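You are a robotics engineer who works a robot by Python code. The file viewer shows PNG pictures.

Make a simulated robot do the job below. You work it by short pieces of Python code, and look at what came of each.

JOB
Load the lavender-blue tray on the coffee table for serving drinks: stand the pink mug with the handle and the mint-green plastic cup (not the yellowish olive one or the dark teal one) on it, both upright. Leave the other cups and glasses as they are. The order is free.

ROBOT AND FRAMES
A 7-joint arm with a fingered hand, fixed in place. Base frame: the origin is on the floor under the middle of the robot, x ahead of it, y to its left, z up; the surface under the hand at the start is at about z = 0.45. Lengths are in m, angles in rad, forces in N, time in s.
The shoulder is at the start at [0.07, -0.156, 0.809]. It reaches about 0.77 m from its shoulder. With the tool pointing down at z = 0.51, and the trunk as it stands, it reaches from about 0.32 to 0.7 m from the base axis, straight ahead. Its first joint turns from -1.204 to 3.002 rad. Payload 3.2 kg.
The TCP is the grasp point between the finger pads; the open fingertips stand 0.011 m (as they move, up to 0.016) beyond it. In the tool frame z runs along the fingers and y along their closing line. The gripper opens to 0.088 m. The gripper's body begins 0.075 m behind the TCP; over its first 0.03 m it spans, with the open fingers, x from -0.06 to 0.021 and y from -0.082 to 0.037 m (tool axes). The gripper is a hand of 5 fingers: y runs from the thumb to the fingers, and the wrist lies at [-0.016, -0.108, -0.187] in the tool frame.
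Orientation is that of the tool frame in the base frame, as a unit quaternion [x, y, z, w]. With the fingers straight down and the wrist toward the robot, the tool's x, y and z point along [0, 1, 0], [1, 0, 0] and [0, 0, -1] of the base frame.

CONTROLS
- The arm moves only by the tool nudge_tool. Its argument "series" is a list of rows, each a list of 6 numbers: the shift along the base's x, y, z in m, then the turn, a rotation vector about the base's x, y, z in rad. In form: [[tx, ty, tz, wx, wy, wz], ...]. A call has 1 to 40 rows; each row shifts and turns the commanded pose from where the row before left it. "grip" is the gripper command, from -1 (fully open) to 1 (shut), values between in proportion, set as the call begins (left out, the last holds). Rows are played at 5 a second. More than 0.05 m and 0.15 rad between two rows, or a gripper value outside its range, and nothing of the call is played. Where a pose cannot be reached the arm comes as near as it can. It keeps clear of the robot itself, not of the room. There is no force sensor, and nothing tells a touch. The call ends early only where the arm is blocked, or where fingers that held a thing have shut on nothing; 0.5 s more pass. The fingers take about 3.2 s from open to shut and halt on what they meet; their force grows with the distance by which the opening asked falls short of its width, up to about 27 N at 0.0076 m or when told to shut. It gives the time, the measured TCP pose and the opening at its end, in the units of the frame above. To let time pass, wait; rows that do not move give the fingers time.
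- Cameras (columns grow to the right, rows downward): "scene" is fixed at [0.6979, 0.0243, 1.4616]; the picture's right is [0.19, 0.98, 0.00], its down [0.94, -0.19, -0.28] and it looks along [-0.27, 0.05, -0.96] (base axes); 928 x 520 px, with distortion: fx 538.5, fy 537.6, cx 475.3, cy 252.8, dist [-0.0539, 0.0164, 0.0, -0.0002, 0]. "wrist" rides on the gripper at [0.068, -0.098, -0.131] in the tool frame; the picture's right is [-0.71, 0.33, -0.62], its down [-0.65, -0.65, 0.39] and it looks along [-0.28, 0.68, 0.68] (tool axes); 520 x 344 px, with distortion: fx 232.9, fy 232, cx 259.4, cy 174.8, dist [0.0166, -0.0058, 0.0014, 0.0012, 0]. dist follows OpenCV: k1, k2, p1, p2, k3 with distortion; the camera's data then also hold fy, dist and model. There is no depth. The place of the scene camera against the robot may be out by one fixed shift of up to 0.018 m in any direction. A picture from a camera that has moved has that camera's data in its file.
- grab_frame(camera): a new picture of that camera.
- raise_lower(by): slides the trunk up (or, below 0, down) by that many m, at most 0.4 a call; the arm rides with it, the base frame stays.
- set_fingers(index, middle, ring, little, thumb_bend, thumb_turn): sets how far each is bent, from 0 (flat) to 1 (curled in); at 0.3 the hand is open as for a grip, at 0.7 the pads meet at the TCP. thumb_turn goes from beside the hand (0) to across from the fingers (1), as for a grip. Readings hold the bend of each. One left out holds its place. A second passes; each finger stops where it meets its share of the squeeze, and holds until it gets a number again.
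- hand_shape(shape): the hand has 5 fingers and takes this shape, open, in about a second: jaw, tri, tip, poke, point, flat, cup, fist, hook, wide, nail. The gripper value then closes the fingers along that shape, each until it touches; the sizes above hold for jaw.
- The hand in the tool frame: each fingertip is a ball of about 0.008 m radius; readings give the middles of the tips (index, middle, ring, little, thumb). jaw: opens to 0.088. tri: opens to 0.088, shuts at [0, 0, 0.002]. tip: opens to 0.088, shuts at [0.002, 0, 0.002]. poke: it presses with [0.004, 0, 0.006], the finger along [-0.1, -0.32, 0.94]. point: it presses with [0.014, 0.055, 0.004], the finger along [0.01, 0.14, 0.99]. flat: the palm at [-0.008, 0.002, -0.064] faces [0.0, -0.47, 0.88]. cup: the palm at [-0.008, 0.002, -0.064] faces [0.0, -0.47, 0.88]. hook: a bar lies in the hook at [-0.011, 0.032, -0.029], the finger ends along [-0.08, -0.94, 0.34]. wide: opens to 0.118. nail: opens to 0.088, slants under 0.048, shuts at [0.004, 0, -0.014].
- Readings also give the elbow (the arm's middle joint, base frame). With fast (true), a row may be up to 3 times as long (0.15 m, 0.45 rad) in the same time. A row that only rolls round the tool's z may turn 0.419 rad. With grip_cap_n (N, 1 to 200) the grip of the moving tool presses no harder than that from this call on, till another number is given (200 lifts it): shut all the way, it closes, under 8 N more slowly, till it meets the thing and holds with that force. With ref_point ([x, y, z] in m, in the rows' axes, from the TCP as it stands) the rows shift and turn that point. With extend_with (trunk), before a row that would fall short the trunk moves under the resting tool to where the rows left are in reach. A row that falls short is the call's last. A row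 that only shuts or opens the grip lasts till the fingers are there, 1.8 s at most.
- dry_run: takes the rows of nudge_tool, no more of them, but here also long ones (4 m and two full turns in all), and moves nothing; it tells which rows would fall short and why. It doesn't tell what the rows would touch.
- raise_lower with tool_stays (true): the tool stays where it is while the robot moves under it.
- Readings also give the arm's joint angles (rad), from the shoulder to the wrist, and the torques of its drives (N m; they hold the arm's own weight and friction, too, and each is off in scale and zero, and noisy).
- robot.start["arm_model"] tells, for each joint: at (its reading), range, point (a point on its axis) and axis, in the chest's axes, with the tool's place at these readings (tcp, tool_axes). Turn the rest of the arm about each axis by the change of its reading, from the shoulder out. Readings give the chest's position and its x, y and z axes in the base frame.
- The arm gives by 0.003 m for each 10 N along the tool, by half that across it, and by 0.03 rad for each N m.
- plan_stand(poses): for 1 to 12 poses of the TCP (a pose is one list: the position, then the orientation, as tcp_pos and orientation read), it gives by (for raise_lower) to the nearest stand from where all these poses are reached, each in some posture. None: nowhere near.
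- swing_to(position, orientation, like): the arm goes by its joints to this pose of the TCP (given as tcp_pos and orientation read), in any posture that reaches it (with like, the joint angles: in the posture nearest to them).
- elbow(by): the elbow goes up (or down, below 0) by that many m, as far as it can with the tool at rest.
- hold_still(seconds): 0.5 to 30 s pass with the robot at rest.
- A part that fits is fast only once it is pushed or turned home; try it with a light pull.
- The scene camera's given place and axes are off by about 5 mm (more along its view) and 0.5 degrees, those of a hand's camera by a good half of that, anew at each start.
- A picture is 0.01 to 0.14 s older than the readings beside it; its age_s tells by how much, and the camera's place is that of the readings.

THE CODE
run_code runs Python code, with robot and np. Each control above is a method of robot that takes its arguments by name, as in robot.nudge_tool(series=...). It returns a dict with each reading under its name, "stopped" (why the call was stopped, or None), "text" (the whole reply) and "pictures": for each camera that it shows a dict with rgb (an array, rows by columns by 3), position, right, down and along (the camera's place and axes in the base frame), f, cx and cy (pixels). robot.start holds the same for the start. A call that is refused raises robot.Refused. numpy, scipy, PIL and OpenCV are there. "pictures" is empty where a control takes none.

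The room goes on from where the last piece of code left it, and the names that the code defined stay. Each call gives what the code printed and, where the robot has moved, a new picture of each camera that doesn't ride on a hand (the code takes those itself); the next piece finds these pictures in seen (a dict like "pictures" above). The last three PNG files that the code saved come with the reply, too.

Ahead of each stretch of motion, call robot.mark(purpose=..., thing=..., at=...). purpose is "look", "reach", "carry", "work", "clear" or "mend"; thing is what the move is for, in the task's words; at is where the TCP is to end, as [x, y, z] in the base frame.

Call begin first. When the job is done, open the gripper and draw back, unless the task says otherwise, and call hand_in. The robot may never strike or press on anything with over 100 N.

Request:
begin()

```text
The code runs in /workdir/runs/start0.
t: 0.0
tcp_pos: [0.362, 0.1493, 0.6508]
orientation: [0.707, 0.707, 0.0, 0.0]
gripper_width: 0.0877
shape: jaw
bend: [0.3, 0.3, 0.3, 0.3, 0.3, 0.98]
fingertips: [[0.0089, 0.0508, -0.0014], [-0.01, 0.051, 0.0036], [-0.0279, 0.0509, -0.0008], [-0.0464, 0.0468, -0.0203], [0.0002, -0.0529, 0.0021]]
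joint angles: [2.149, 0.089, 1.321, 2.016, 1.398, 1.37, -1.19]
joint torques: [8.52, 3.21, 5.89, -2.39, -0.88, 0.26, 0.14]
elbow: [0.2846, -0.1498, 0.9373]
trunk travel left (down, up): [-0.434, 0.406]
chest position: [-0.0009, -0.0012, 0.8086]
chest axes: [[1.0, -0.0002, -0.0005], [0.0002, 1.0, 0.0003], [0.0005, -0.0003, 1.0]]
at 0 s; pictures: scene
```

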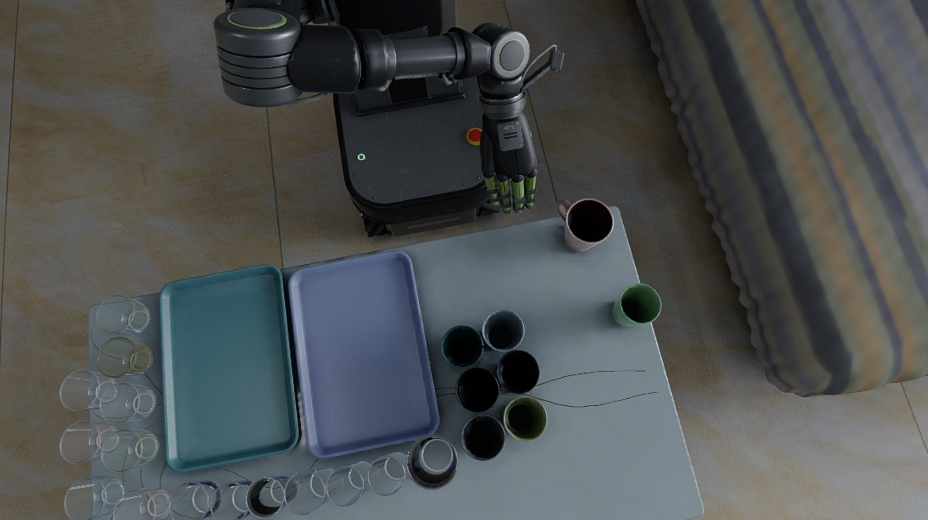

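```python
from PIL import Image
import cv2
print(robot.start.keys())
print(robot.start['arm_model'])
s=robot.grab_frame(camera='scene'); w=robot.grab_frame(camera='wrist')
S=s['pictures']['scene']; W=w['pictures']['wrist']
print({k:v for k,v in S.items() if k!='rgb'});print({k:v for k,v in W.items() if k!='rgb'})
def crop(P,box,sc,name,gain=1.0):
    im=Image.fromarray(np.clip(P['rgb']*gain,0,255).astype(np.uint8)).crop(box); im=im.resize((im.width*sc,im.height*sc),Image.BICUBIC); im.save(name); return im
crop(S,(520,170,700,350),6,'a.png',1.6)
crop(S,(270,230,570,500),4,'b.png',1.6)
crop(W,(0,0,520,344),2,'c.png')
```

```text
dict_keys(['stopped', 'text', 't', 'tcp_pos', 'orientation', 'gripper_width', 'shape', 'bend', 'fingertips', 'joint angles', 'joint torques', 'elbow', 'trunk travel left (down, up)', 'chest position', 'chest axes', 'pictures', 'arm_model'])
{'at': [2.14902, 0.08954, 1.32104, 2.01533, 1.39714, 1.37043, -1.18979], 'range': [[-1.15192, 2.96706], [-0.40143, 2.56563], [-2.56563, 2.56563], [0.03491, 2.51327], [-2.86234, 2.86234], [-2.00713, 2.00713], [-3.00197, 3.00197]], 'point': [[0.0696, -0.0899, 0.0003], [0.0696, -0.1555, 0.0003], [0.1318, -0.1622, 0.0409], [0.2826, -0.1505, 0.1312], [0.2898, -0.0531, 0.1065], [0.2546, 0.134, 0.0286], [0.2877, 0.134, -0.0153]], 'axis': [[0.0, -1.0, 0.0003], [0.547, -0.0002, -0.8372], [0.8338, -0.0893, 0.5448], [-0.5115, 0.2464, 0.8232], [-0.171, 0.9097, -0.3785], [-0.7411, -0.3719, -0.559], [0.6023, -0.0002, -0.7983]], 'slides': [False, False, False, False, False, False, False], 'tcp': [0.3625, 0.1502, -0.1581], 'tool_axes': [[0.0001, 1.0, -0.0002], [1.0, -0.0001, 0.0006], [0.0006, -0.0002, -1.0]]}
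{'position': array([0.6979, 0.0243, 1.4616]), 'right': array([0.1937, 0.9811, 0.    ]), 'down': array([ 0.9424, -0.1861, -0.2779]), 'along': array([-0.2726,  0.0538, -0.9606]), 'f': 538.5, 'cx': 475.3, 'cy': 252.8, 'fy': 537.6, 'dist': array([-0.0539,  0.0164,  0.    , -0.0002,  0.    ]), 'model': 'radial', 'age_s': 0.099}
{'position': array([0.265 , 0.2176, 0.7822]), 'right': array([ 0.3318, -0.7077,  0.6238]), 'down': array([-0.6548, -0.6487, -0.3876]), 'along': array([ 0.679 , -0.2798, -0.6787]), 'f': 232.9, 'cx': 259.4, 'cy': 174.8, 'fy': 232.0, 'dist': array([ 0.0166, -0.0058,  0.0014,  0.0012,  0.    ]), 'model': 'radial', 'age_s': 0.107}
at 0 s; pictures: a.png, b.png, c.png
```

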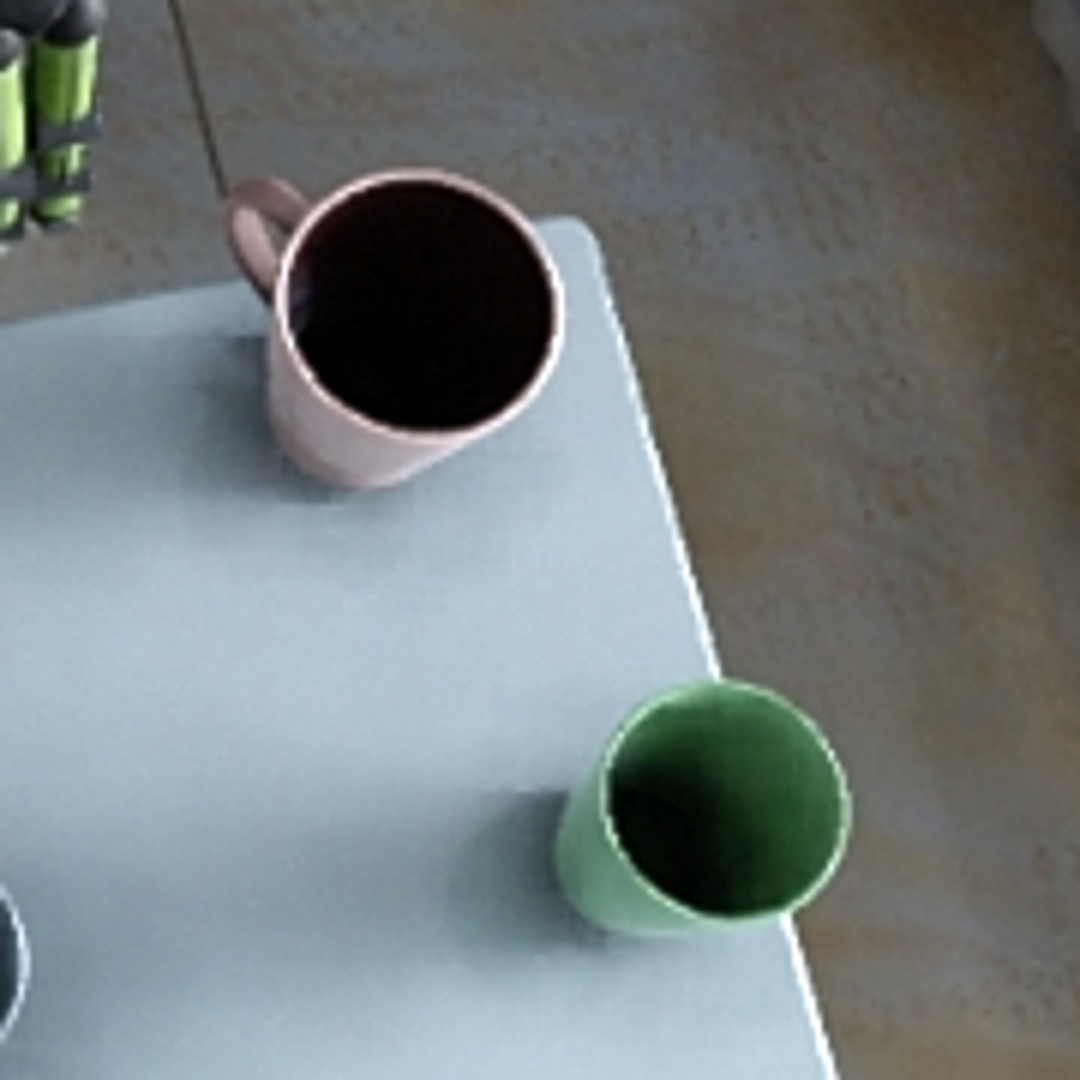

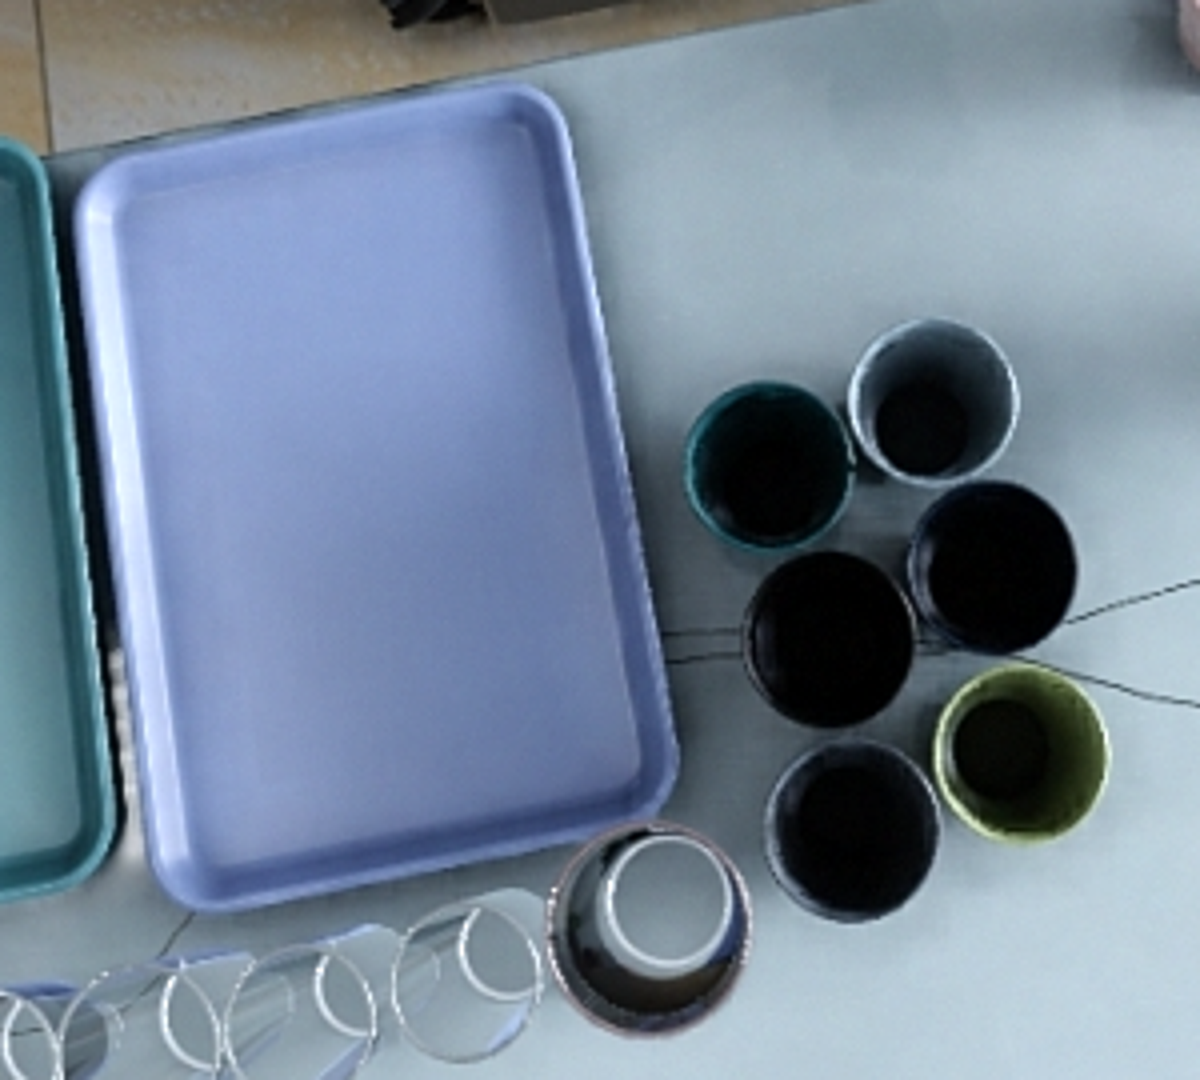

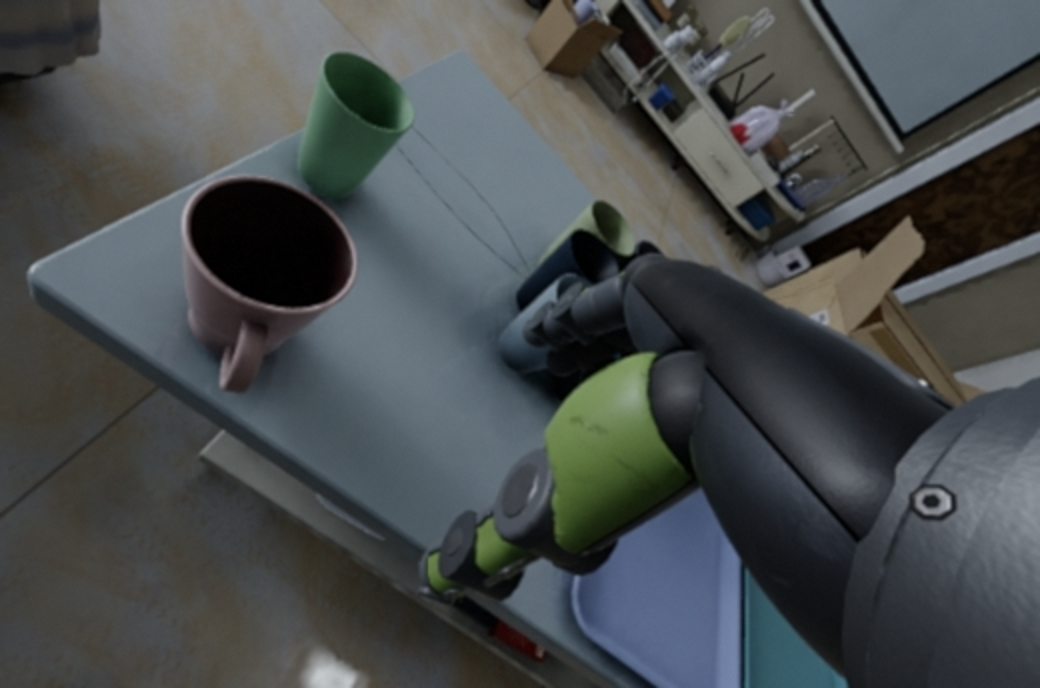

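```python
def K(P): return np.array([[P['f'],0,P['cx']],[0,P['fy'],P['cy']],[0,0,1.]])
def Rm(P): return np.array([P['right'],P['down'],P['along']])
def ray(P,uv):
    uv=np.array(uv,float).reshape(-1,1,2)
    n=cv2.undistortPoints(uv,K(P),np.array(P['dist'])).reshape(-1,2)
    d=np.c_[n,np.ones(len(n))]@Rm(P); return d/np.linalg.norm(d,axis=1)[:,None]
def onz(P,uv,z):
    d=ray(P,uv); return P['position']+d*((z-P['position'][2])/d[:,2])[:,None]
def proj(P,X):
    X=(np.array(X,float).reshape(-1,3)-P['position'])@Rm(P).T
    return cv2.projectPoints(X,np.zeros(3),np.zeros(3),K(P),np.array(P['dist']))[0].reshape(-1,2)
def tri(P,a,Q,b):
    d1=ray(P,a)[0];d2=ray(Q,b)[0]
    t=np.linalg.lstsq(np.c_[d1,-d2],Q['position']-P['position'],rcond=None)[0]
    return P['position']+t[0]*d1,Q['position']+t[1]*d2
crop(W,(70,70,200,210),8,'a.png',1.8)
crop(W,(125,10,235,120),9,'b.png',1.6)
crop(S,(450,100,580,230),8,'c.png',2)
np.set_printoptions(precision=4,suppress=True)
print(tri(S,(520+420/6-.5,170+302/6-.5),W,(134,121)))
print(tri(S,(520+727/6-.5,170+800/6-.5),W,(183.5,46)))
print(tri(S,(520+585/6-.5,170+222/6-.5),W,(15,134)))
print(tri(S,(703,516),W,(231,25)))
```

```text
(array([0.422 , 0.2854, 0.5621]), array([0.4219, 0.2779, 0.56  ]))
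(array([0.5838, 0.3351, 0.5579]), array([0.5847, 0.3236, 0.5538]))
(array([0.3766, 0.3734, 0.4682]), array([0.3783, 0.3621, 0.4637]))
(array([0.9557, 0.3757, 0.4567]), array([0.9564, 0.3638, 0.4527]))
at 0 s; pictures: a.png, b.png, c.png
```

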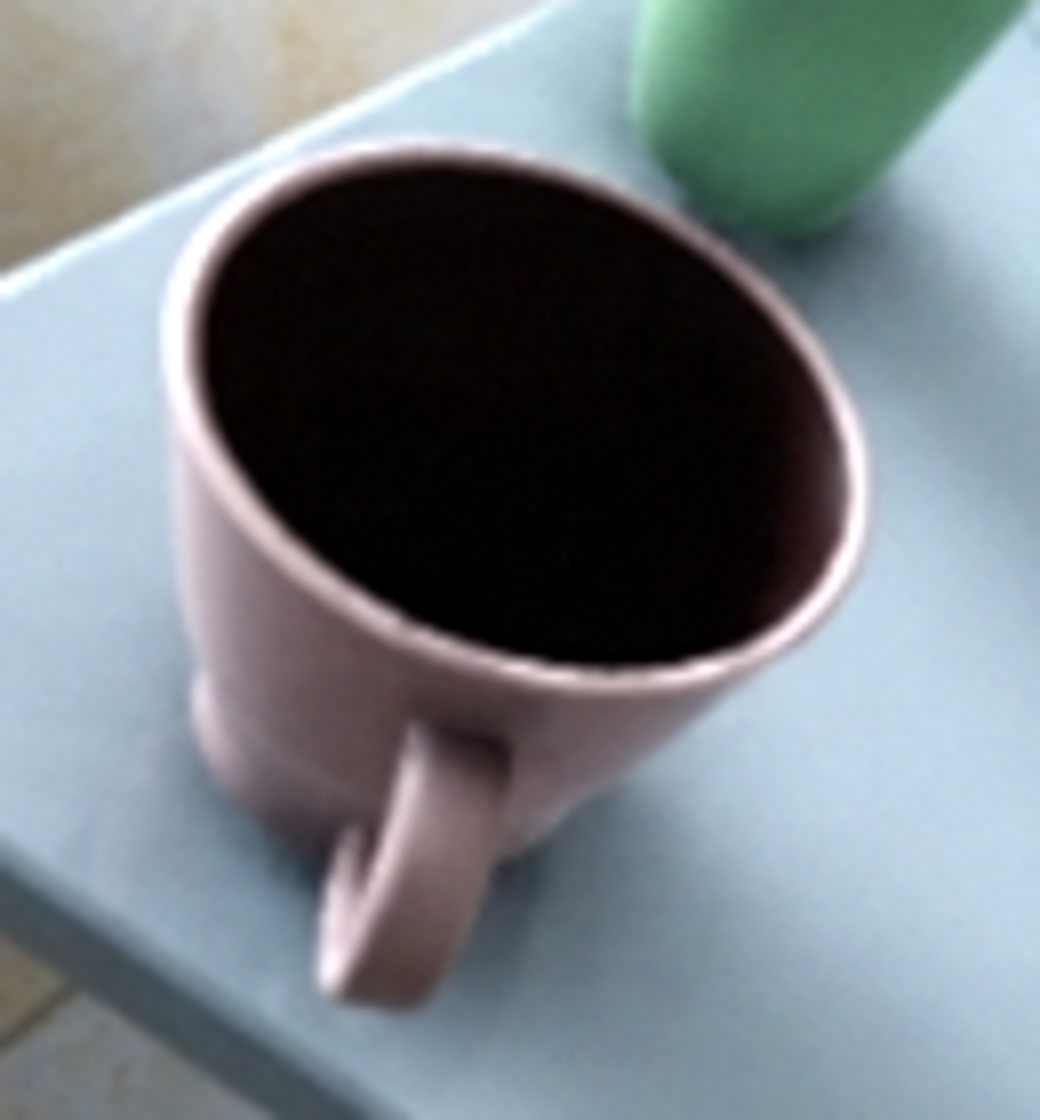

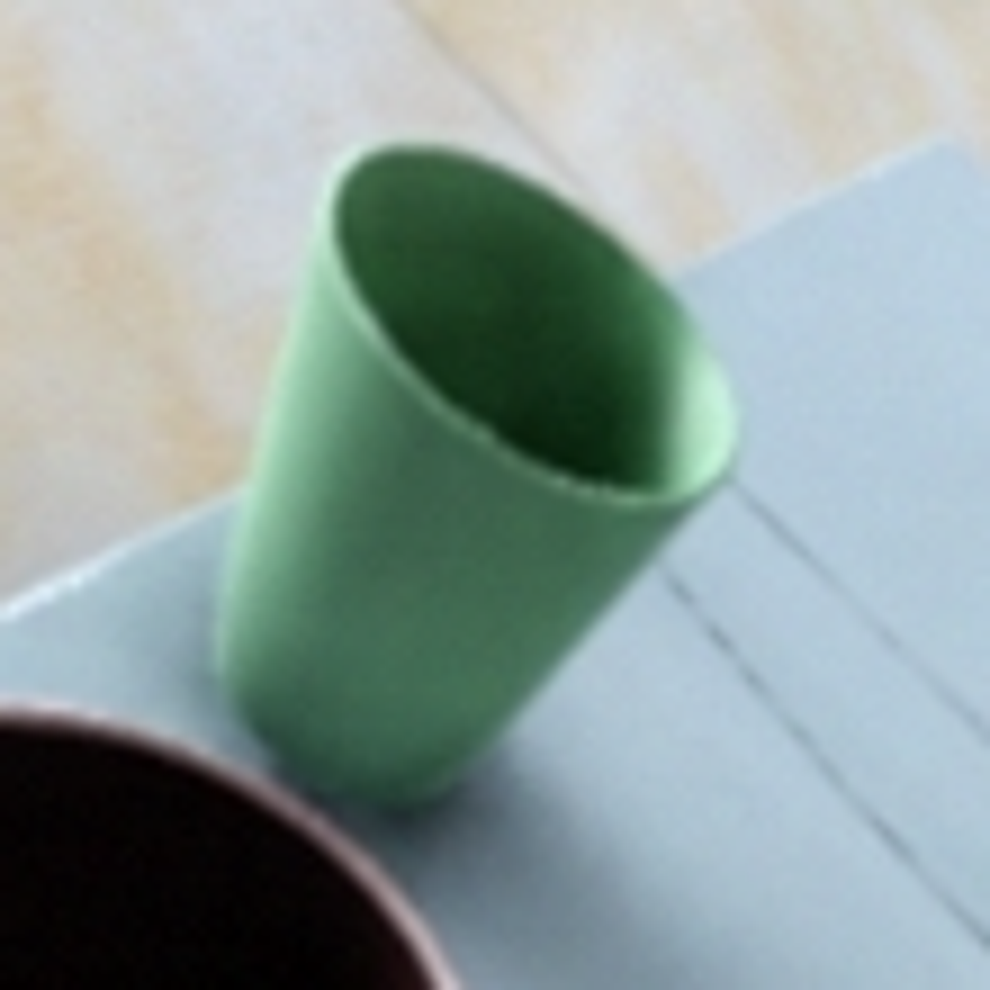

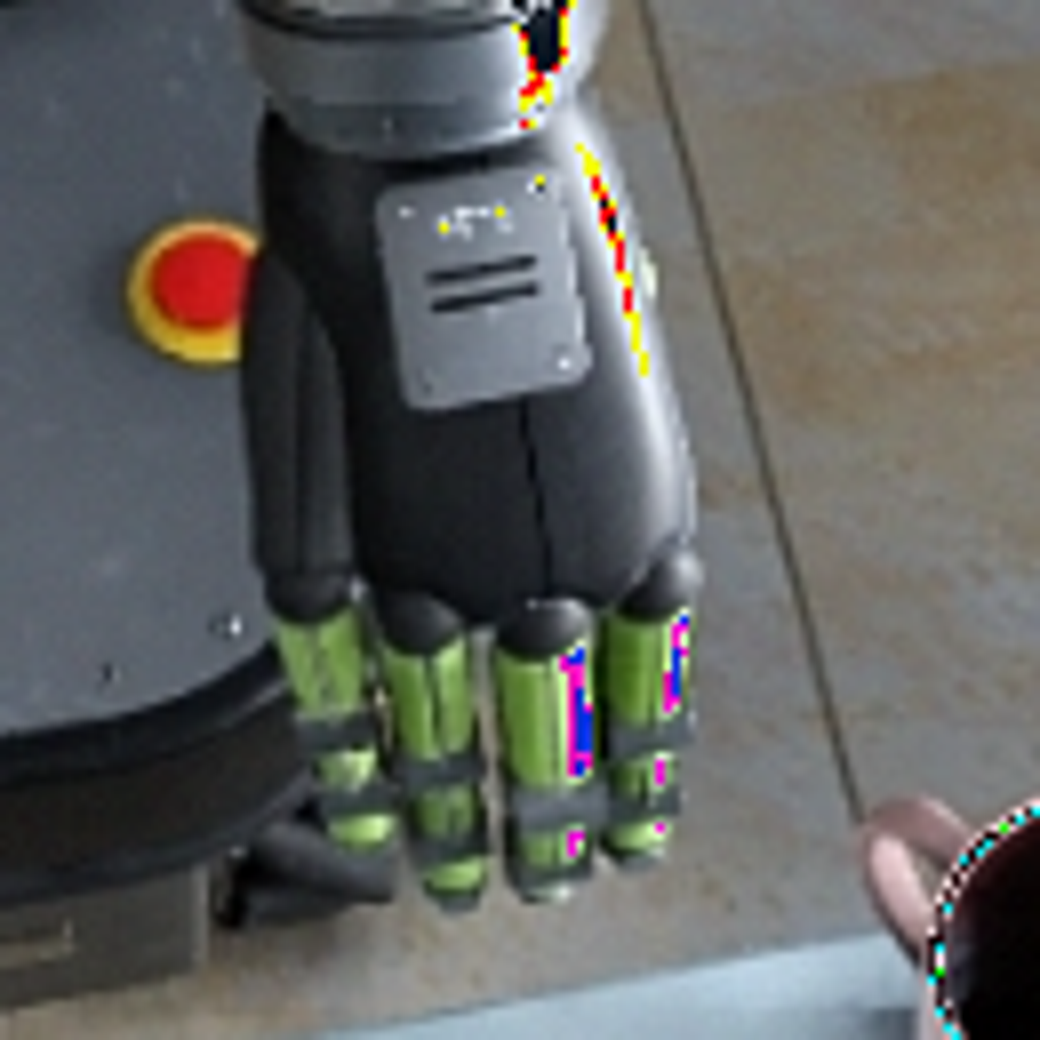

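```python
from scipy.spatial.transform import Rotation as Ro
from scipy.optimize import least_squares
def crop(P,box,sc,name,gain=1.0,pts=None):
    im=Image.fromarray(np.clip(P['rgb'].astype(float)*gain,0,255).astype(np.uint8)).crop(box); im=im.resize((im.width*sc,im.height*sc),Image.BICUBIC)
    a=np.array(im)
    if pts is not None:
        for u in pts:
            cv2.circle(a,(int((u[0]+.5-box[0])*sc),int((u[1]+.5-box[1])*sc)),2,(255,0,0),-1)
    Image.fromarray(a).save(name)
def un(p,box,sc): return np.array(p,float)/sc+np.array(box[:2])-.5
def tips(r): return np.array(r['tcp_pos'])+Ro.from_quat(r['orientation']).apply(np.array(r['fingertips']))
T0=tips(robot.start); print(T0)
mugS=un([(420,168),(500,195),(548,250),(564,310),(540,375),(490,423),(425,440),(350,418),(295,360),(276,295),(295,230),(350,184)],(520,170),6)
cupS=un([(725,678),(790,700),(835,750),(852,810),(835,870),(790,910),(730,925),(665,900),(618,850),(602,790),(620,730),(670,690)],(520,170),6)
mugW=un([(440,138),(600,163),(730,240),(830,355),(872,480),(845,590),(750,668),(620,697),(480,675),(350,620),(235,525),(175,420),(163,320),(205,225),(310,158)],(70,70),8)
cupW=un([(410,140),(500,162),(600,220),(690,310),(738,410),(725,475),(650,507),(560,492),(470,445),(390,375),(335,285),(320,215),(350,158)],(125,10),9)
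def circ(X):
    A=np.c_[2*X[:,:2],np.ones(len(X))]; c=np.linalg.lstsq(A,(X[:,:2]**2).sum(1),rcond=None)[0]
    r=np.sqrt(c[2]+c[0]**2+c[1]**2); return c[:2],r,np.std(np.linalg.norm(X[:,:2]-c[:2],axis=1))
for z in (.54,.55,.56,.57,.58):
    print(z,'mug',circ(onz(S,mugS,z)),circ(onz(W,mugW,z)))
    print(z,'cup',circ(onz(S,cupS,z)),circ(onz(W,cupW,z)))
crop(S,(450,100,580,230),8,'a.png',2,proj(S,T0))
crop(W,(180,120,380,320),5,'b.png',2,proj(W,T0))
```

```text
[[0.4128 0.1582 0.6522]
 [0.413  0.1393 0.6472]
 [0.4129 0.1214 0.6516]
 [0.4088 0.1029 0.6711]
 [0.3091 0.1495 0.6487]]
0.54 mug (array([0.415 , 0.2918]), np.float64(0.04342942784012238), np.float64(0.0005300888726589829)) (array([0.4413, 0.2805]), np.float64(0.04582684000058633), np.float64(0.0006601650058745519))
0.54 cup (array([0.5815, 0.3414]), np.float64(0.03626821313754048), np.float64(0.0003066067990791817)) (array([0.6066, 0.3295]), np.float64(0.03786478312151283), np.float64(0.000726392800978147))
0.55 mug (array([0.4181, 0.2889]), np.float64(0.04295818838873008), np.float64(0.0005243370402733582)) (array([0.434 , 0.2779]), np.float64(0.043934732651263644), np.float64(0.00063290798663943))
0.55 cup (array([0.5827, 0.338 ]), np.float64(0.035874677838738184), np.float64(0.0003032799023877898)) (array([0.5925, 0.3249]), np.float64(0.03630141470196018), np.float64(0.0006964013558510573))
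0.56 mug (array([0.4212, 0.286 ]), np.float64(0.04248694893734337), np.float64(0.0005185852078877278)) (array([0.4267, 0.2753]), np.float64(0.042042625301940424), np.float64(0.000605650967404307))
0.56 cup (array([0.584 , 0.3346]), np.float64(0.03548114253993569), np.float64(0.00029995300569638807)) (array([0.5784, 0.3202]), np.float64(0.03473804628241682), np.float64(0.0006664099107239403))
0.57 mug (array([0.4243, 0.2831]), np.float64(0.04201570948595073), np.float64(0.0005128333755021045)) (array([0.4194, 0.2727]), np.float64(0.040150517952621964), np.float64(0.0005783939481691992))
0.57 cup (array([0.5853, 0.3311]), np.float64(0.035087607241139906), np.float64(0.00029662610900498546)) (array([0.5643, 0.3156]), np.float64(0.033174677862865654), np.float64(0.0006364184655968557))
0.58 mug (array([0.4273, 0.2802]), np.float64(0.04154447003455845), np.float64(0.0005070815431164941)) (array([0.4122, 0.2701]), np.float64(0.03825841060329717), np.float64(0.0005511369289340763))
0.58 cup (array([0.5865, 0.3277]), np.float64(0.034694071942342274), np.float64(0.00029329921231359304)) (array([0.5502, 0.311 ]), np.float64(0.031611309443310344), np.float64(0.000606427020469785))
at 0 s; pictures: a.png, b.png
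```

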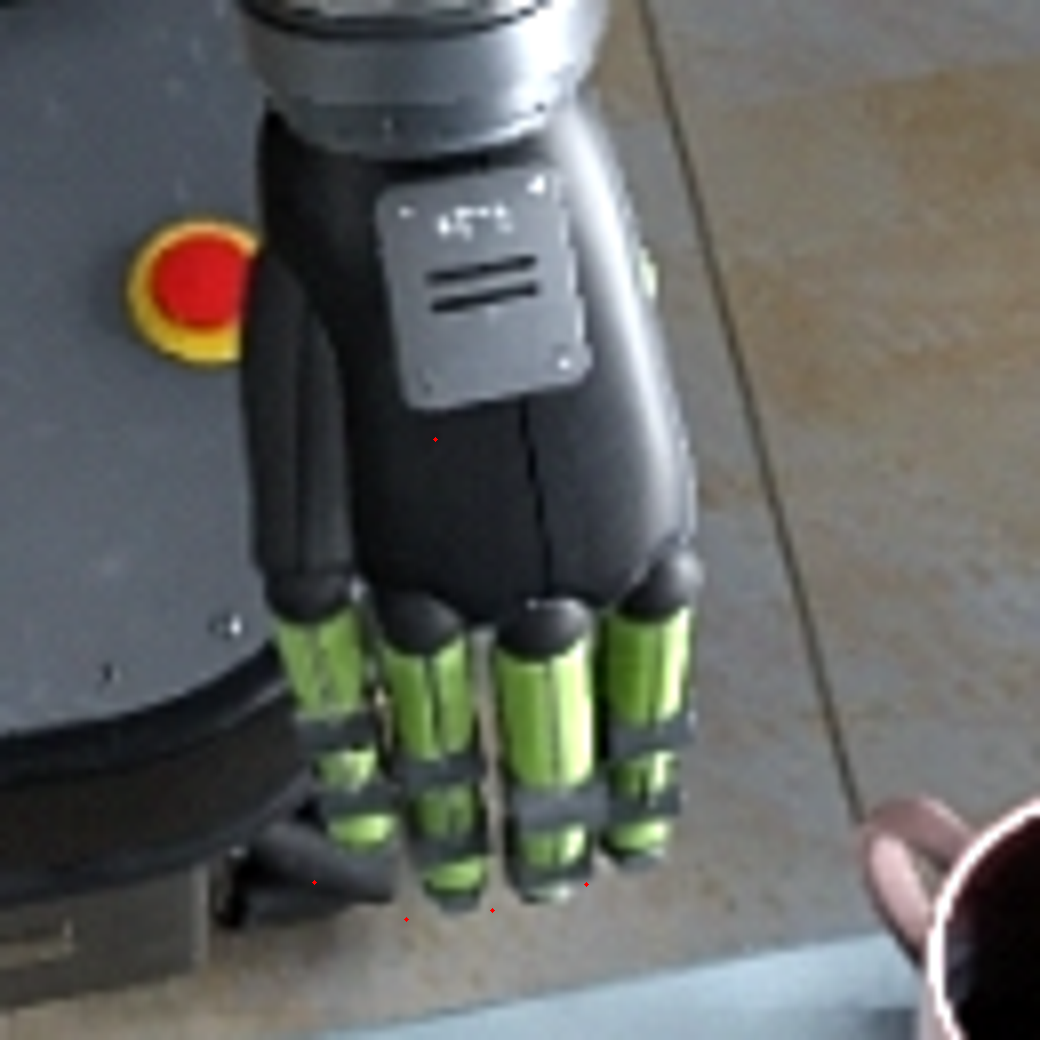

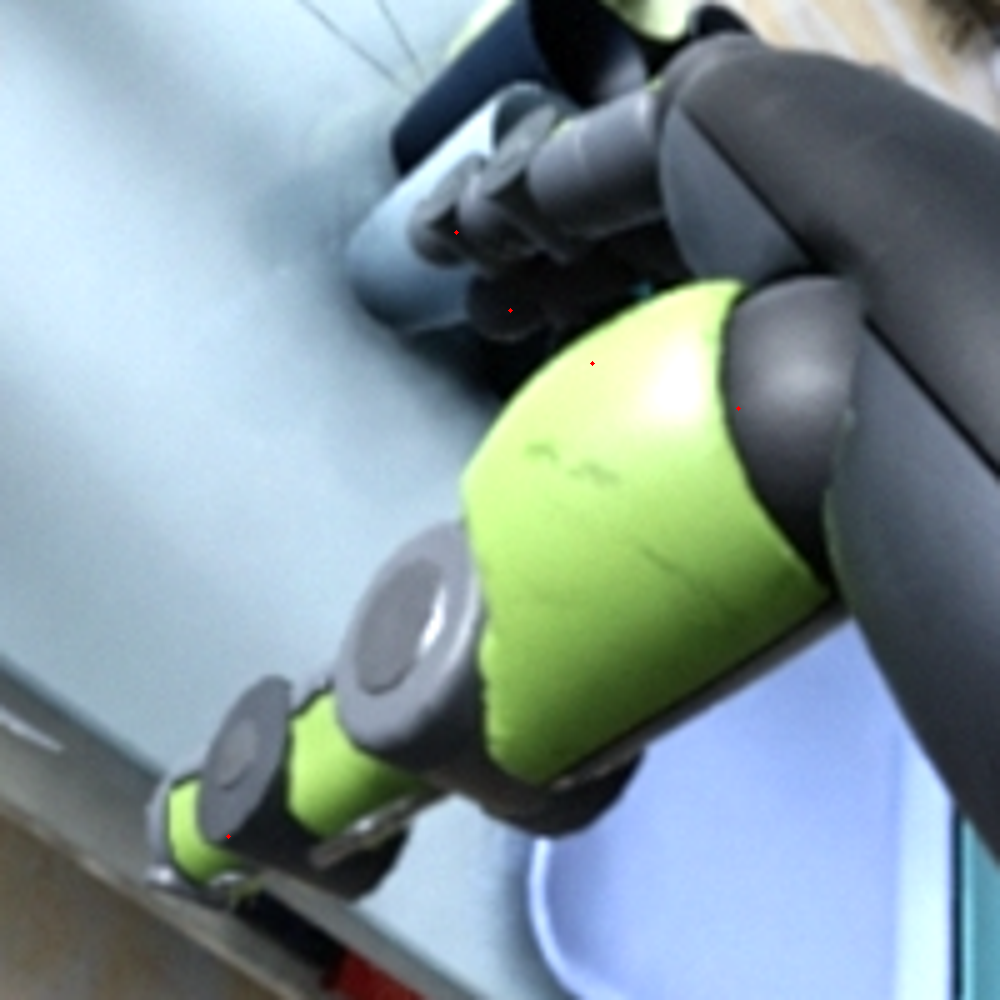

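```python
SH=np.array([0.007,-0.0115,-0.002])
def fix(P): Q=dict(P); Q['position']=P['position']+SH; return Q
S2=fix(S)
for z in (.55,.555,.56):
    print(z,'mug',circ(onz(S2,mugS,z))[:2],circ(onz(W,mugW,z))[:2])
    print(z,'cup',circ(onz(S2,cupS,z))[:2],circ(onz(W,cupW,z))[:2])
print('corner',tri(S2,(520+585/6-.5,170+222/6-.5),W,(15,134)),tri(S2,(703,516),W,(231,25)))
print('handle',tri(S2,un((245,195),(520,170),6),W,un((385,965),(70,70),8)))
print('handle root',tri(S2,un((300,222),(520,170),6),W,un((460,755),(70,70),8)))
print('tray corner',tri(S2,un((550,95),(270,230),4),W,un((532,880),(180,120),5)))
print('tray rim',onz(S2,un([(90,170),(550,90),(675,810),(165,905)],(270,230),4),.475))
print('tray floor',onz(S2,un([(122,205),(525,122),(640,775),(212,868)],(270,230),4),.457))
print('cups',onz(S2,[(462,345),(503,330),(518,371),(477,389),(525,417),(483,437),(432,462),(386,475)],.555))
# finger joints in tool frame
R0=Ro.from_quat(robot.start['orientation']);p0=np.array(robot.start['tcp_pos'])
def ontx(uv,x):
    d=R0.inv().apply(ray(W,uv)[0]);o=R0.inv().apply(W['position']-p0);return o+d*(x-o[0])/d[0]
for n,u,x in [('th dip',(235,755),.01),('th pip',(397,622),.012),('th base',(800,370),.005),('ix dip',(447,190),.017),('ix pip',(520,150),.018),('ix mcp',(720,90),.012)]:
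    print(n,ontx(un(u,(180,120),5),x))
def ring(c,z,r,n=40): a=np.linspace(0,2*np.pi,n,endpoint=False);return np.c_[c[0]+r*np.cos(a),c[1]+r*np.sin(a),np.full(n,z)]
M=np.array([.428,.275]);C=np.array([.590,.3245])
pts=np.r_[ring(M,.559,.0425),ring(M,.453,.03),ring(C,.552,.036),ring(C,.453,.024),ring(C,.475,.029)]
crop(W,(70,10,230,210),6,'a.png',1.8,proj(W,pts));crop(S2,(520,170,700,350),6,'b.png',1.6,proj(S2,pts))
```

```text
0.55 mug (array([0.4257, 0.2768]), np.float64(0.042863940498453545)) (array([0.434 , 0.2779]), np.float64(0.043934732651263644))
0.55 cup (array([0.59  , 0.3258]), np.float64(0.035795970778979745)) (array([0.5925, 0.3249]), np.float64(0.03630141470196018))
0.555 mug (array([0.4273, 0.2753]), np.float64(0.04262832077275541)) (array([0.4304, 0.2766]), np.float64(0.04298867897660342))
0.555 cup (array([0.5906, 0.3241]), np.float64(0.03559920312958252)) (array([0.5855, 0.3225]), np.float64(0.035519730492190024))
0.56 mug (array([0.4288, 0.2739]), np.float64(0.04239270104706439)) (array([0.4267, 0.2753]), np.float64(0.042042625301940424))
0.56 cup (array([0.5912, 0.3224]), np.float64(0.03540243548018343)) (array([0.5784, 0.3202]), np.float64(0.03473804628241682))
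corner (array([0.3807, 0.3651, 0.4571]), array([0.3807, 0.3651, 0.4571])) (array([0.9642, 0.3661, 0.4492]), array([0.9642, 0.3654, 0.4489]))
handle (array([0.3709, 0.2414, 0.5172]), array([0.3713, 0.2438, 0.5176]))
handle root (array([0.39  , 0.2508, 0.5378]), array([0.3904, 0.2542, 0.5385]))
tray corner (array([ 0.4009, -0.0599,  0.4742]), array([ 0.4107, -0.0502,  0.4705]))
tray rim [[ 0.3954 -0.2802  0.475 ]
 [ 0.3987 -0.0594  0.475 ]
 [ 0.733  -0.0587  0.475 ]
 [ 0.7303 -0.2832  0.475 ]]
tray floor [[ 0.4101 -0.2721  0.457 ]
 [ 0.4067 -0.0752  0.457 ]
 [ 0.7157 -0.0727  0.457 ]
 [ 0.7191 -0.2661  0.457 ]]
cups [[ 0.6013  0.0106  0.555 ]
 [ 0.59    0.0829  0.555 ]
 [ 0.6612  0.0932  0.555 ]
 [ 0.6765  0.0212  0.555 ]
 [ 0.735   0.0887  0.555 ]
 [ 0.7521  0.016   0.555 ]
 [ 0.7738 -0.0707  0.555 ]
 [ 0.7792 -0.1454  0.555 ]]
th dip [ 0.01   -0.0496 -0.0105]
th pip [ 0.012  -0.0392 -0.0363]
th base [ 0.005  -0.0154 -0.0767]
ix dip [ 0.017   0.0491 -0.0083]
ix pip [ 0.018   0.0428 -0.0295]
ix mcp [ 0.012   0.0362 -0.0637]
at 0 s; pictures: a.png, b.png
```

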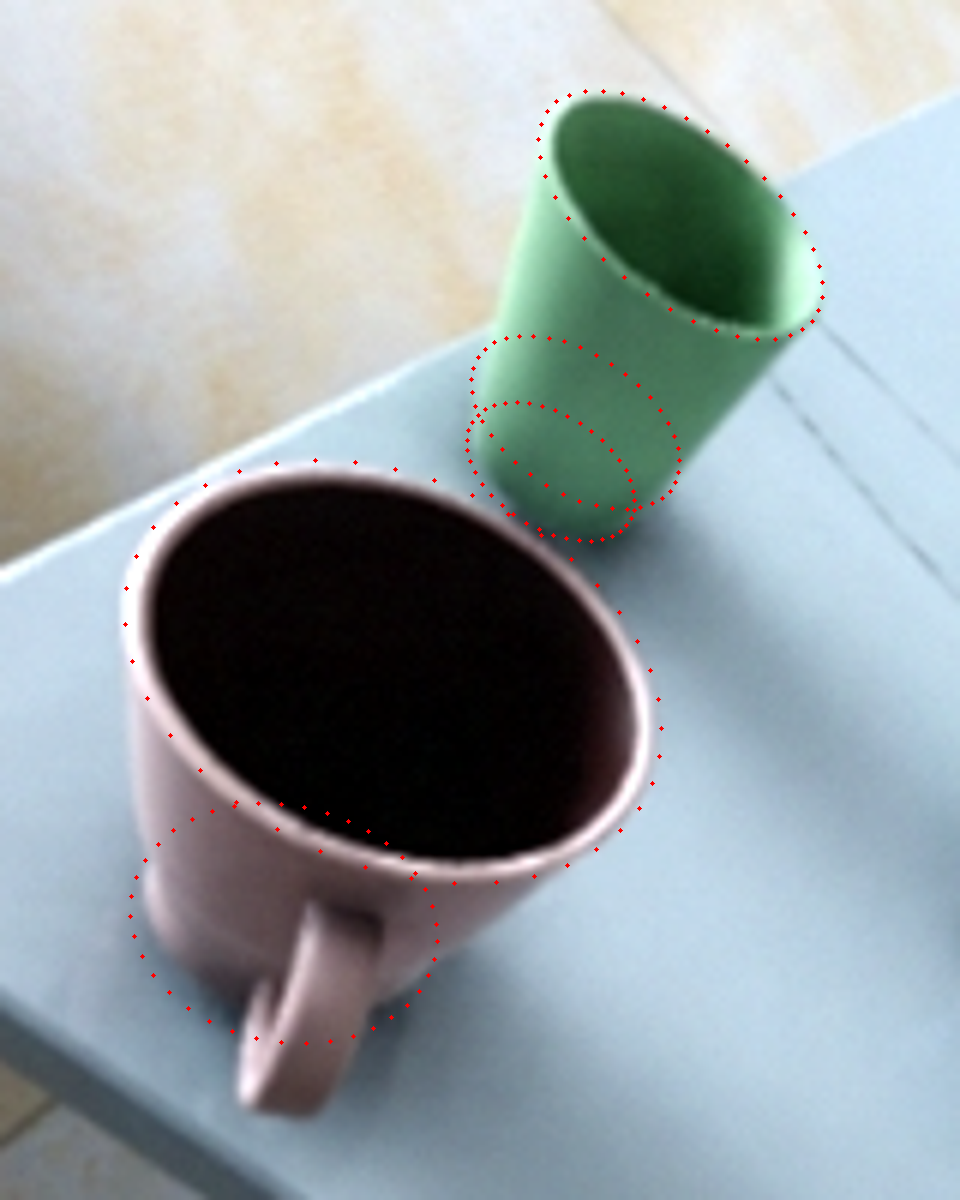

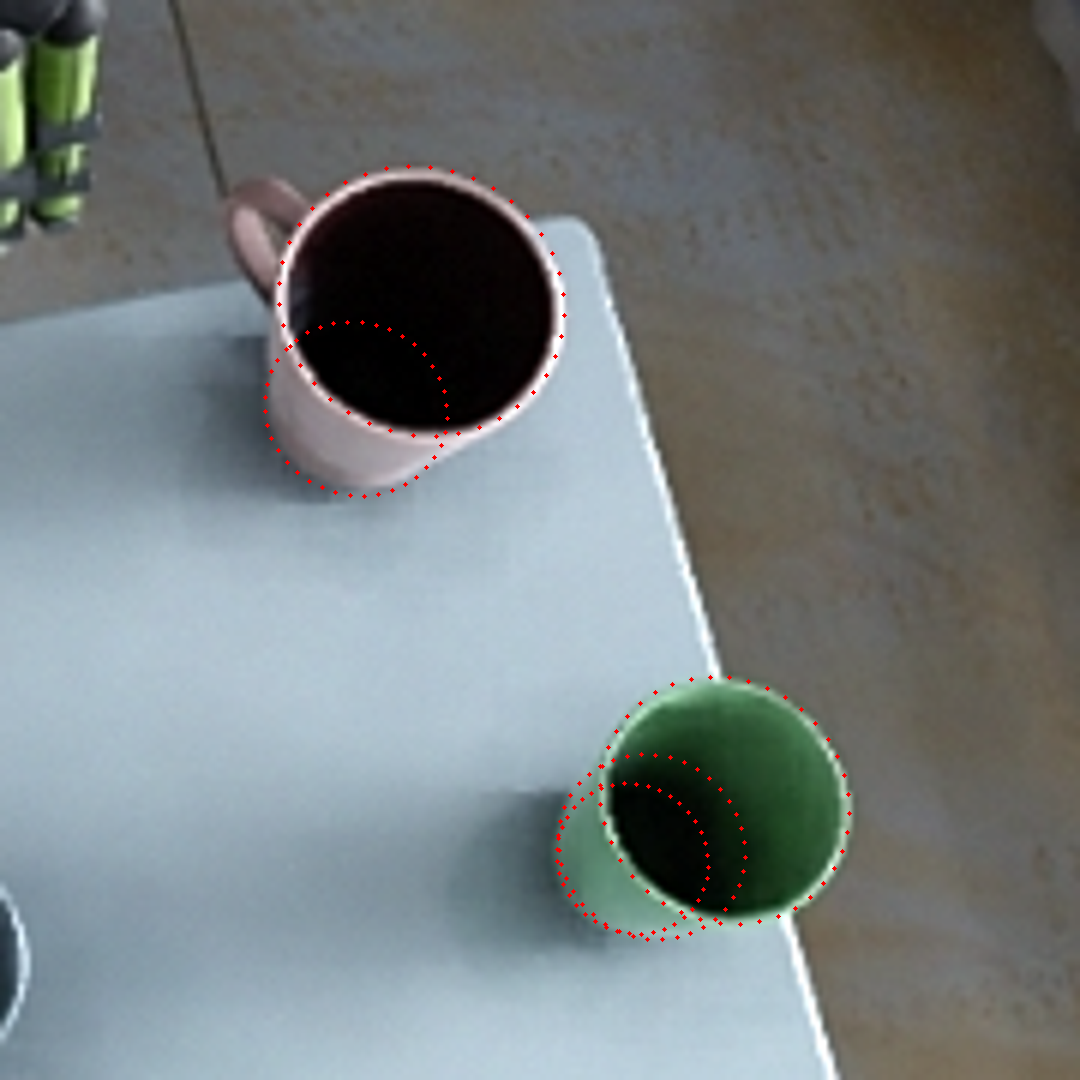

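```python
from scipy.spatial.transform import Slerp
from scipy.interpolate import PchipInterpolator
def Rtop(yaw): return Ro.from_euler('z',yaw,degrees=True)*Ro.from_matrix(np.array([[0,1,0],[1,0,0],[0,0,-1.]]).T)
def Rside(head,pitch):
    h=np.array([np.cos(np.radians(head)),np.sin(np.radians(head)),0]);c,s_=np.cos(np.radians(pitch)),np.sin(np.radians(pitch))
    z=c*h+[0,0,-s_];x=s_*h+[0,0,c];return Ro.from_matrix(np.c_[x,np.cross(z,x),z])
def pose(p,R): return [float(v) for v in list(p)+list(R.as_quat())]
P={'mug':pose([.428,.275,.544],Rtop(-12)),'mugup':pose([.428,.275,.62],Rtop(-12)),'mugput':pose([.62,-.18,.548],Rtop(0)),
 'cuptop':pose([.59,.3245,.535],Rtop(40)),'cup30':pose([.59,.3245,.522],Rside(72,30)),'cup20':pose([.59,.3245,.522],Rside(72,20)),'cup40':pose([.59,.3245,.522],Rside(75,40)),
 'cupput':pose([.48,-.16,.526],Rside(55,30)),'cupput72':pose([.48,-.16,.526],Rside(72,30))}
for k,v in P.items(): print(k,robot.plan_stand(poses=[v])['text'])
print(robot.plan_stand(poses=[P[k] for k in('mug','mugup','mugput','cup30','cupput')])['text'])
```

```text
mug by: None
mugup by: None
mugput by: -0.1
cuptop by: None
cup30 by: -0.2
cup20 by: -0.2
cup40 by: -0.2
cupput by: 0.0
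cupput72 by: 0.0
by: None
at 0 s; pictures: scene
```

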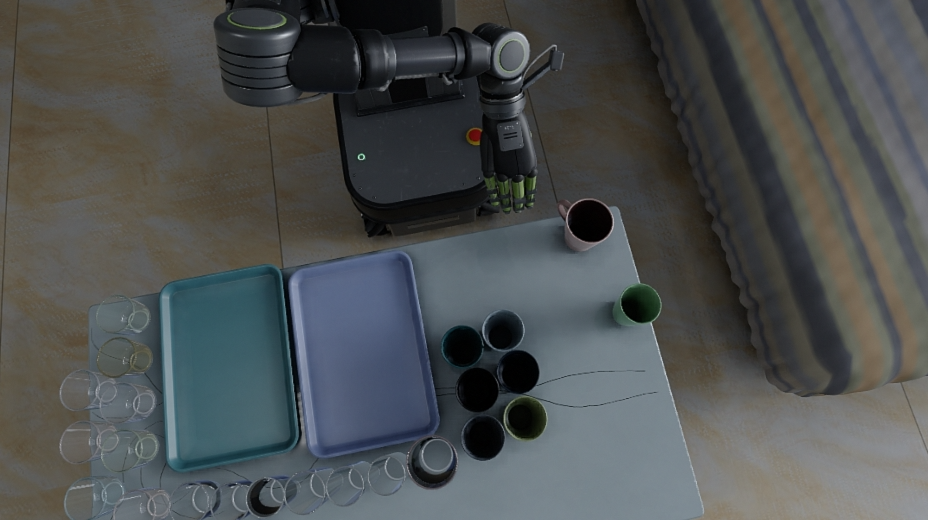

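```python
for y in (-5,0,5,10,20,30,45,60,70,80,90,110):
    print(y,robot.plan_stand(poses=[pose([.428,.275,.544],Rtop(y)),pose([.428,.275,.60],Rtop(y))])['text'])
AM=robot.start['arm_model']
at=np.array(AM['at']);rng=np.array(AM['range']);PT=np.array(AM['point']);AX=np.array(AM['axis'])
def fk(q,zc):
    R=np.eye(3);t=np.zeros(3);js=[]
    for i in range(7):
        js.append(R@PT[i]+t)
        Ri=Ro.from_rotvec(AX[i]/np.linalg.norm(AX[i])*(q[i]-at[i])).as_matrix()
        t=t+R@(PT[i]-Ri@PT[i]);R=R@Ri
    o=np.array([-.0009,-.0012,zc])
    return R@np.array(AM['tcp'])+t+o,Ro.from_matrix(R@np.array(AM['tool_axes']).T),np.array(js)+o
def ik(p,R,zc,q0):
    def f(q):
        a,b,_=fk(q,zc);return np.r_[a-p,.2*(b*R.inv()).as_rotvec(),.001*(q-q0)]
    r=least_squares(f,np.clip(q0,rng[:,0]+1e-3,rng[:,1]-1e-3),bounds=(rng[:,0],rng[:,1]));return r.x,np.linalg.norm(r.fun[:6])
for zc in(.8086,.71,.66,.61):
    print(zc)
    for n,p,R in [('mug0',[.428,.275,.544],Rtop(0)),('mug70',[.428,.275,.544],Rtop(70)),('mug70up',[.428,.275,.6],Rtop(70)),('put',[.61,-.18,.548],Rtop(20)),('cup',[.59,.3245,.522],Rside(72,30)),('cupup',[.57,.29,.58],Rside(72,30)),('cput',[.48,-.16,.526],Rside(55,30))]:
        q,e=ik(np.array(p),R,zc,at);print('  ',n,q.round(2),round(e,4),fk(q,zc)[2][3].round(2),fk(q,zc)[2][5].round(2))
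```

```text
-5 by: None
0 by: None
5 by: -0.1
10 by: -0.1
20 by: 0.0
30 by: 0.0
45 by: 0.0
60 by: 0.0
70 by: 0.0
80 by: 0.0
90 by: 0.0
110 by: None
0.8086
   mug0 [ 1.57 -0.4   1.3   1.17  1.02  1.36 -1.43] 0.0 [ 0.29 -0.03  0.8 ] [0.32 0.26 0.73]
   mug70 [ 1.56 -0.07  1.33  1.29  1.51  0.7  -2.95] 0.0 [ 0.31 -0.11  0.8 ] [0.41 0.17 0.73]
   mug70up [ 1.63 -0.04  1.43  1.33  1.55  0.81 -2.95] 0.0 [ 0.32 -0.12  0.82] [0.41 0.17 0.79]
   put [ 1.66  0.92  1.2   1.41  1.56  0.65 -2.96] 0.0 [ 0.24 -0.34  0.82] [ 0.51 -0.23  0.73]
   cup [ 1.06 -0.4   1.56  0.54 -0.08  0.44 -0.5 ] 0.0032 [ 0.26 -0.03  0.7 ] [0.43 0.19 0.6 ]
   cupup [ 1.39 -0.1   1.28  1.15  0.2   0.7  -0.32] 0.0 [ 0.31 -0.11  0.76] [0.42 0.16 0.66]
   cput [ 1.51  1.46  0.88  2.15 -0.67  0.56  0.16] 0.0001 [ 0.12 -0.4   0.79] [ 0.29 -0.24  0.61]
0.71
   mug0 [ 1.97 -0.4   1.3   1.21  1.42  1.33 -1.49] 0.0 [ 0.27 -0.04  0.79] [0.32 0.26 0.73]
   mug70 [ 1.68 -0.03  1.52  1.33  1.59  0.9  -2.97] 0.0 [ 0.31 -0.12  0.74] [0.41 0.17 0.73]
   mug70up [ 1.75 -0.04  1.62  1.29  1.64  1.02 -3.  ] 0.0 [ 0.31 -0.12  0.76] [0.41 0.17 0.79]
   put [ 1.81  0.95  1.31  1.44  1.62  0.89 -2.99] 0.0 [ 0.23 -0.34  0.74] [ 0.51 -0.23  0.73]
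   cup [ 1.49 -0.28  1.25  0.91  0.44  0.62 -0.43] 0.0 [ 0.3  -0.06  0.68] [0.44 0.2  0.6 ]
   cupup [ 1.62 -0.04  1.35  1.3   0.49  0.77 -0.47] 0.0 [ 0.32 -0.12  0.72] [0.42 0.16 0.66]
   cput [ 1.98  1.76  0.76  2.38  0.13  0.47 -0.67] 0.0 [ 0.05 -0.4   0.68] [ 0.29 -0.24  0.61]
0.66
   mug0 [ 2.06 -0.38  1.38  1.17  1.48  1.4  -1.57] 0.0 [ 0.27 -0.04  0.76] [0.32 0.26 0.73]
   mug70 [ 1.74 -0.04  1.61  1.3   1.64  1.01 -2.99] 0.0 [ 0.31 -0.12  0.7 ] [0.41 0.17 0.73]
   mug70up [ 1.74 -0.08  1.8   1.24  1.57  1.18 -3.  ] 0.003 [ 0.31 -0.11  0.71] [0.4  0.17 0.79]
   put [ 1.77  0.95  1.53  1.41  1.58  1.06 -3.  ] 0.0008 [ 0.23 -0.34  0.69] [ 0.51 -0.23  0.73]
   cup [ 1.61 -0.24  1.29  0.99  0.58  0.66 -0.51] 0.0 [ 0.3  -0.07  0.66] [0.44 0.2  0.6 ]
   cupup [ 1.74 -0.03  1.38  1.32  0.65  0.79 -0.55] 0.0 [ 0.31 -0.12  0.7 ] [0.42 0.16 0.66]
   cput [ 1.95  1.81  0.99  2.45  0.5   0.54 -0.96] 0.0 [ 0.04 -0.4   0.63] [ 0.29 -0.24  0.61]
0.61
   mug0 [ 2.13 -0.38  1.46  1.1   1.53  1.47 -1.66] 0.0 [ 0.26 -0.04  0.72] [0.32 0.26 0.73]
   mug70 [ 1.73 -0.07  1.78  1.25  1.57  1.17 -3.  ] 0.0025 [ 0.31 -0.11  0.66] [0.4  0.17 0.73]
   mug70up [ 1.8  -0.12  1.9   1.16  1.57  1.28 -3.  ] 0.0082 [ 0.3  -0.1   0.67] [0.4  0.17 0.78]
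   put [ 1.8   0.91  1.63  1.36  1.57  1.19 -3.  ] 0.0039 [ 0.24 -0.34  0.65] [ 0.51 -0.23  0.73]
   cup [ 1.73 -0.23  1.32  1.02  0.74  0.69 -0.6 ] 0.0 [ 0.3  -0.07  0.64] [0.44 0.2  0.6 ]
   cupup [ 1.85 -0.03  1.41  1.31  0.82  0.8  -0.64] 0.0 [ 0.31 -0.12  0.68] [0.42 0.16 0.66]
   cput [ 1.99  1.82  1.16  2.47  0.81  0.64 -1.13] 0.0 [ 0.04 -0.4   0.59] [ 0.29 -0.24  0.61]
at 0 s; pictures: scene
```

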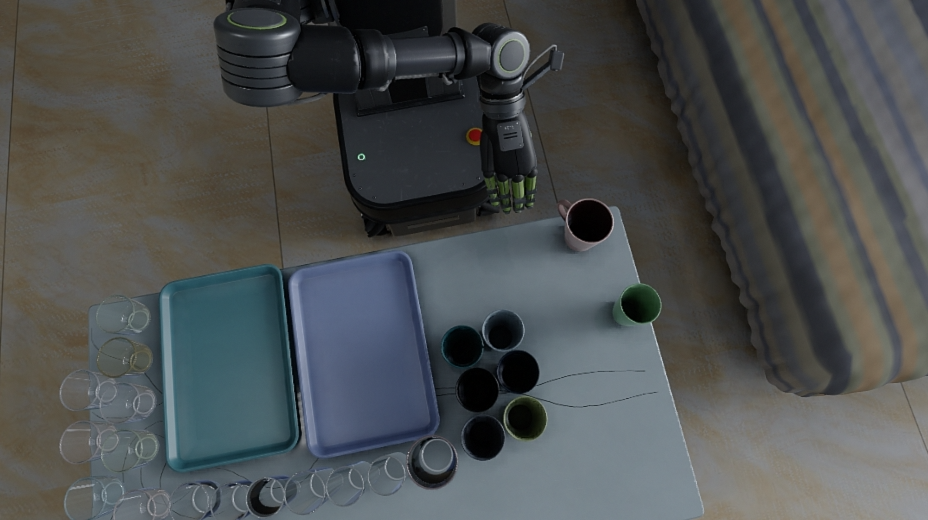

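```python
def path(way,step=.035,rstep=.11,ease=True,n=None):
    ps=np.array([w[0] for w in way],float);Rs=Ro.concatenate([w[1] for w in way])
    rv=(Rs*Rs[0].inv()).as_rotvec()
    d=[max(np.linalg.norm(ps[i+1]-ps[i])/step,(Rs[i+1]*Rs[i].inv()).magnitude()/rstep,1e-3) for i in range(len(ps)-1)]
    s=np.r_[0,np.cumsum(d)]
    if n is None: n=int(np.ceil(s[-1]))+(2 if ease else 0)
    wv=np.ones(n)
    if ease and n>=4: wv[0]=wv[-1]=.33;wv[1]=wv[-2]=.7
    u=np.r_[0,np.cumsum(wv)]/wv.sum()*s[-1]
    Pp=PchipInterpolator(s,ps)(u);Rr=Ro.from_rotvec(PchipInterpolator(s,rv)(u))*Rs[0]
    rows=[[float(v) for v in np.r_[Pp[i+1]-Pp[i],(Rr[i+1]*Rr[i].inv()).as_rotvec()]] for i in range(n)]
    return rows,Pp,Rr
def cur(r): return (np.array(r['tcp_pos']),Ro.from_quat(r['orientation']))
last=robot.start
def segs(way): return [[float(v) for v in np.r_[np.array(b[0])-a[0],(b[1]*a[1].inv()).as_rotvec()]] for a,b in zip(way[:-1],way[1:])]
for y in (62,68):
  for put,yp in (((.61,-.16),0),((.60,-.16),-10)):
    way=[cur(last),([.428,.275,.60],Rtop(y)),([.428,.275,.543],Rtop(y)),([.428,.275,.60],Rtop(y)),([.44,.13,.62],Rtop(45)),([.46,-.02,.62],Rtop(22)),([.53,-.13,.62],Rtop(5)),([*put,.59],Rtop(yp)),([*put,.546],Rtop(yp)),([*put,.62],Rtop(yp))]
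    print(y,put,robot.dry_run(series=segs(way))['text'])
```

```text
62 (0.61, -0.16) every row is in reach
fingertips at the last pose, as now bent (base frame): [[0.661, -0.15, 0.621], [0.663, -0.169, 0.617], [0.662, -0.187, 0.621], [0.658, -0.205, 0.64], [0.558, -0.159, 0.618]]
62 (0.6, -0.16) every row is in reach
fingertips at the last pose, as now bent (base frame): [[0.652, -0.159, 0.621], [0.65, -0.178, 0.617], [0.646, -0.196, 0.621], [0.639, -0.213, 0.64], [0.549, -0.15, 0.618]]
68 (0.61, -0.16) every row is in reach
fingertips at the last pose, as now bent (base frame): [[0.661, -0.15, 0.621], [0.663, -0.169, 0.617], [0.662, -0.187, 0.621], [0.658, -0.205, 0.64], [0.558, -0.159, 0.618]]
68 (0.6, -0.16) every row is in reach
fingertips at the last pose, as now bent (base frame): [[0.652, -0.159, 0.621], [0.65, -0.178, 0.617], [0.646, -0.196, 0.621], [0.639, -0.213, 0.64], [0.549, -0.15, 0.618]]
at 0 s; pictures: scene
```

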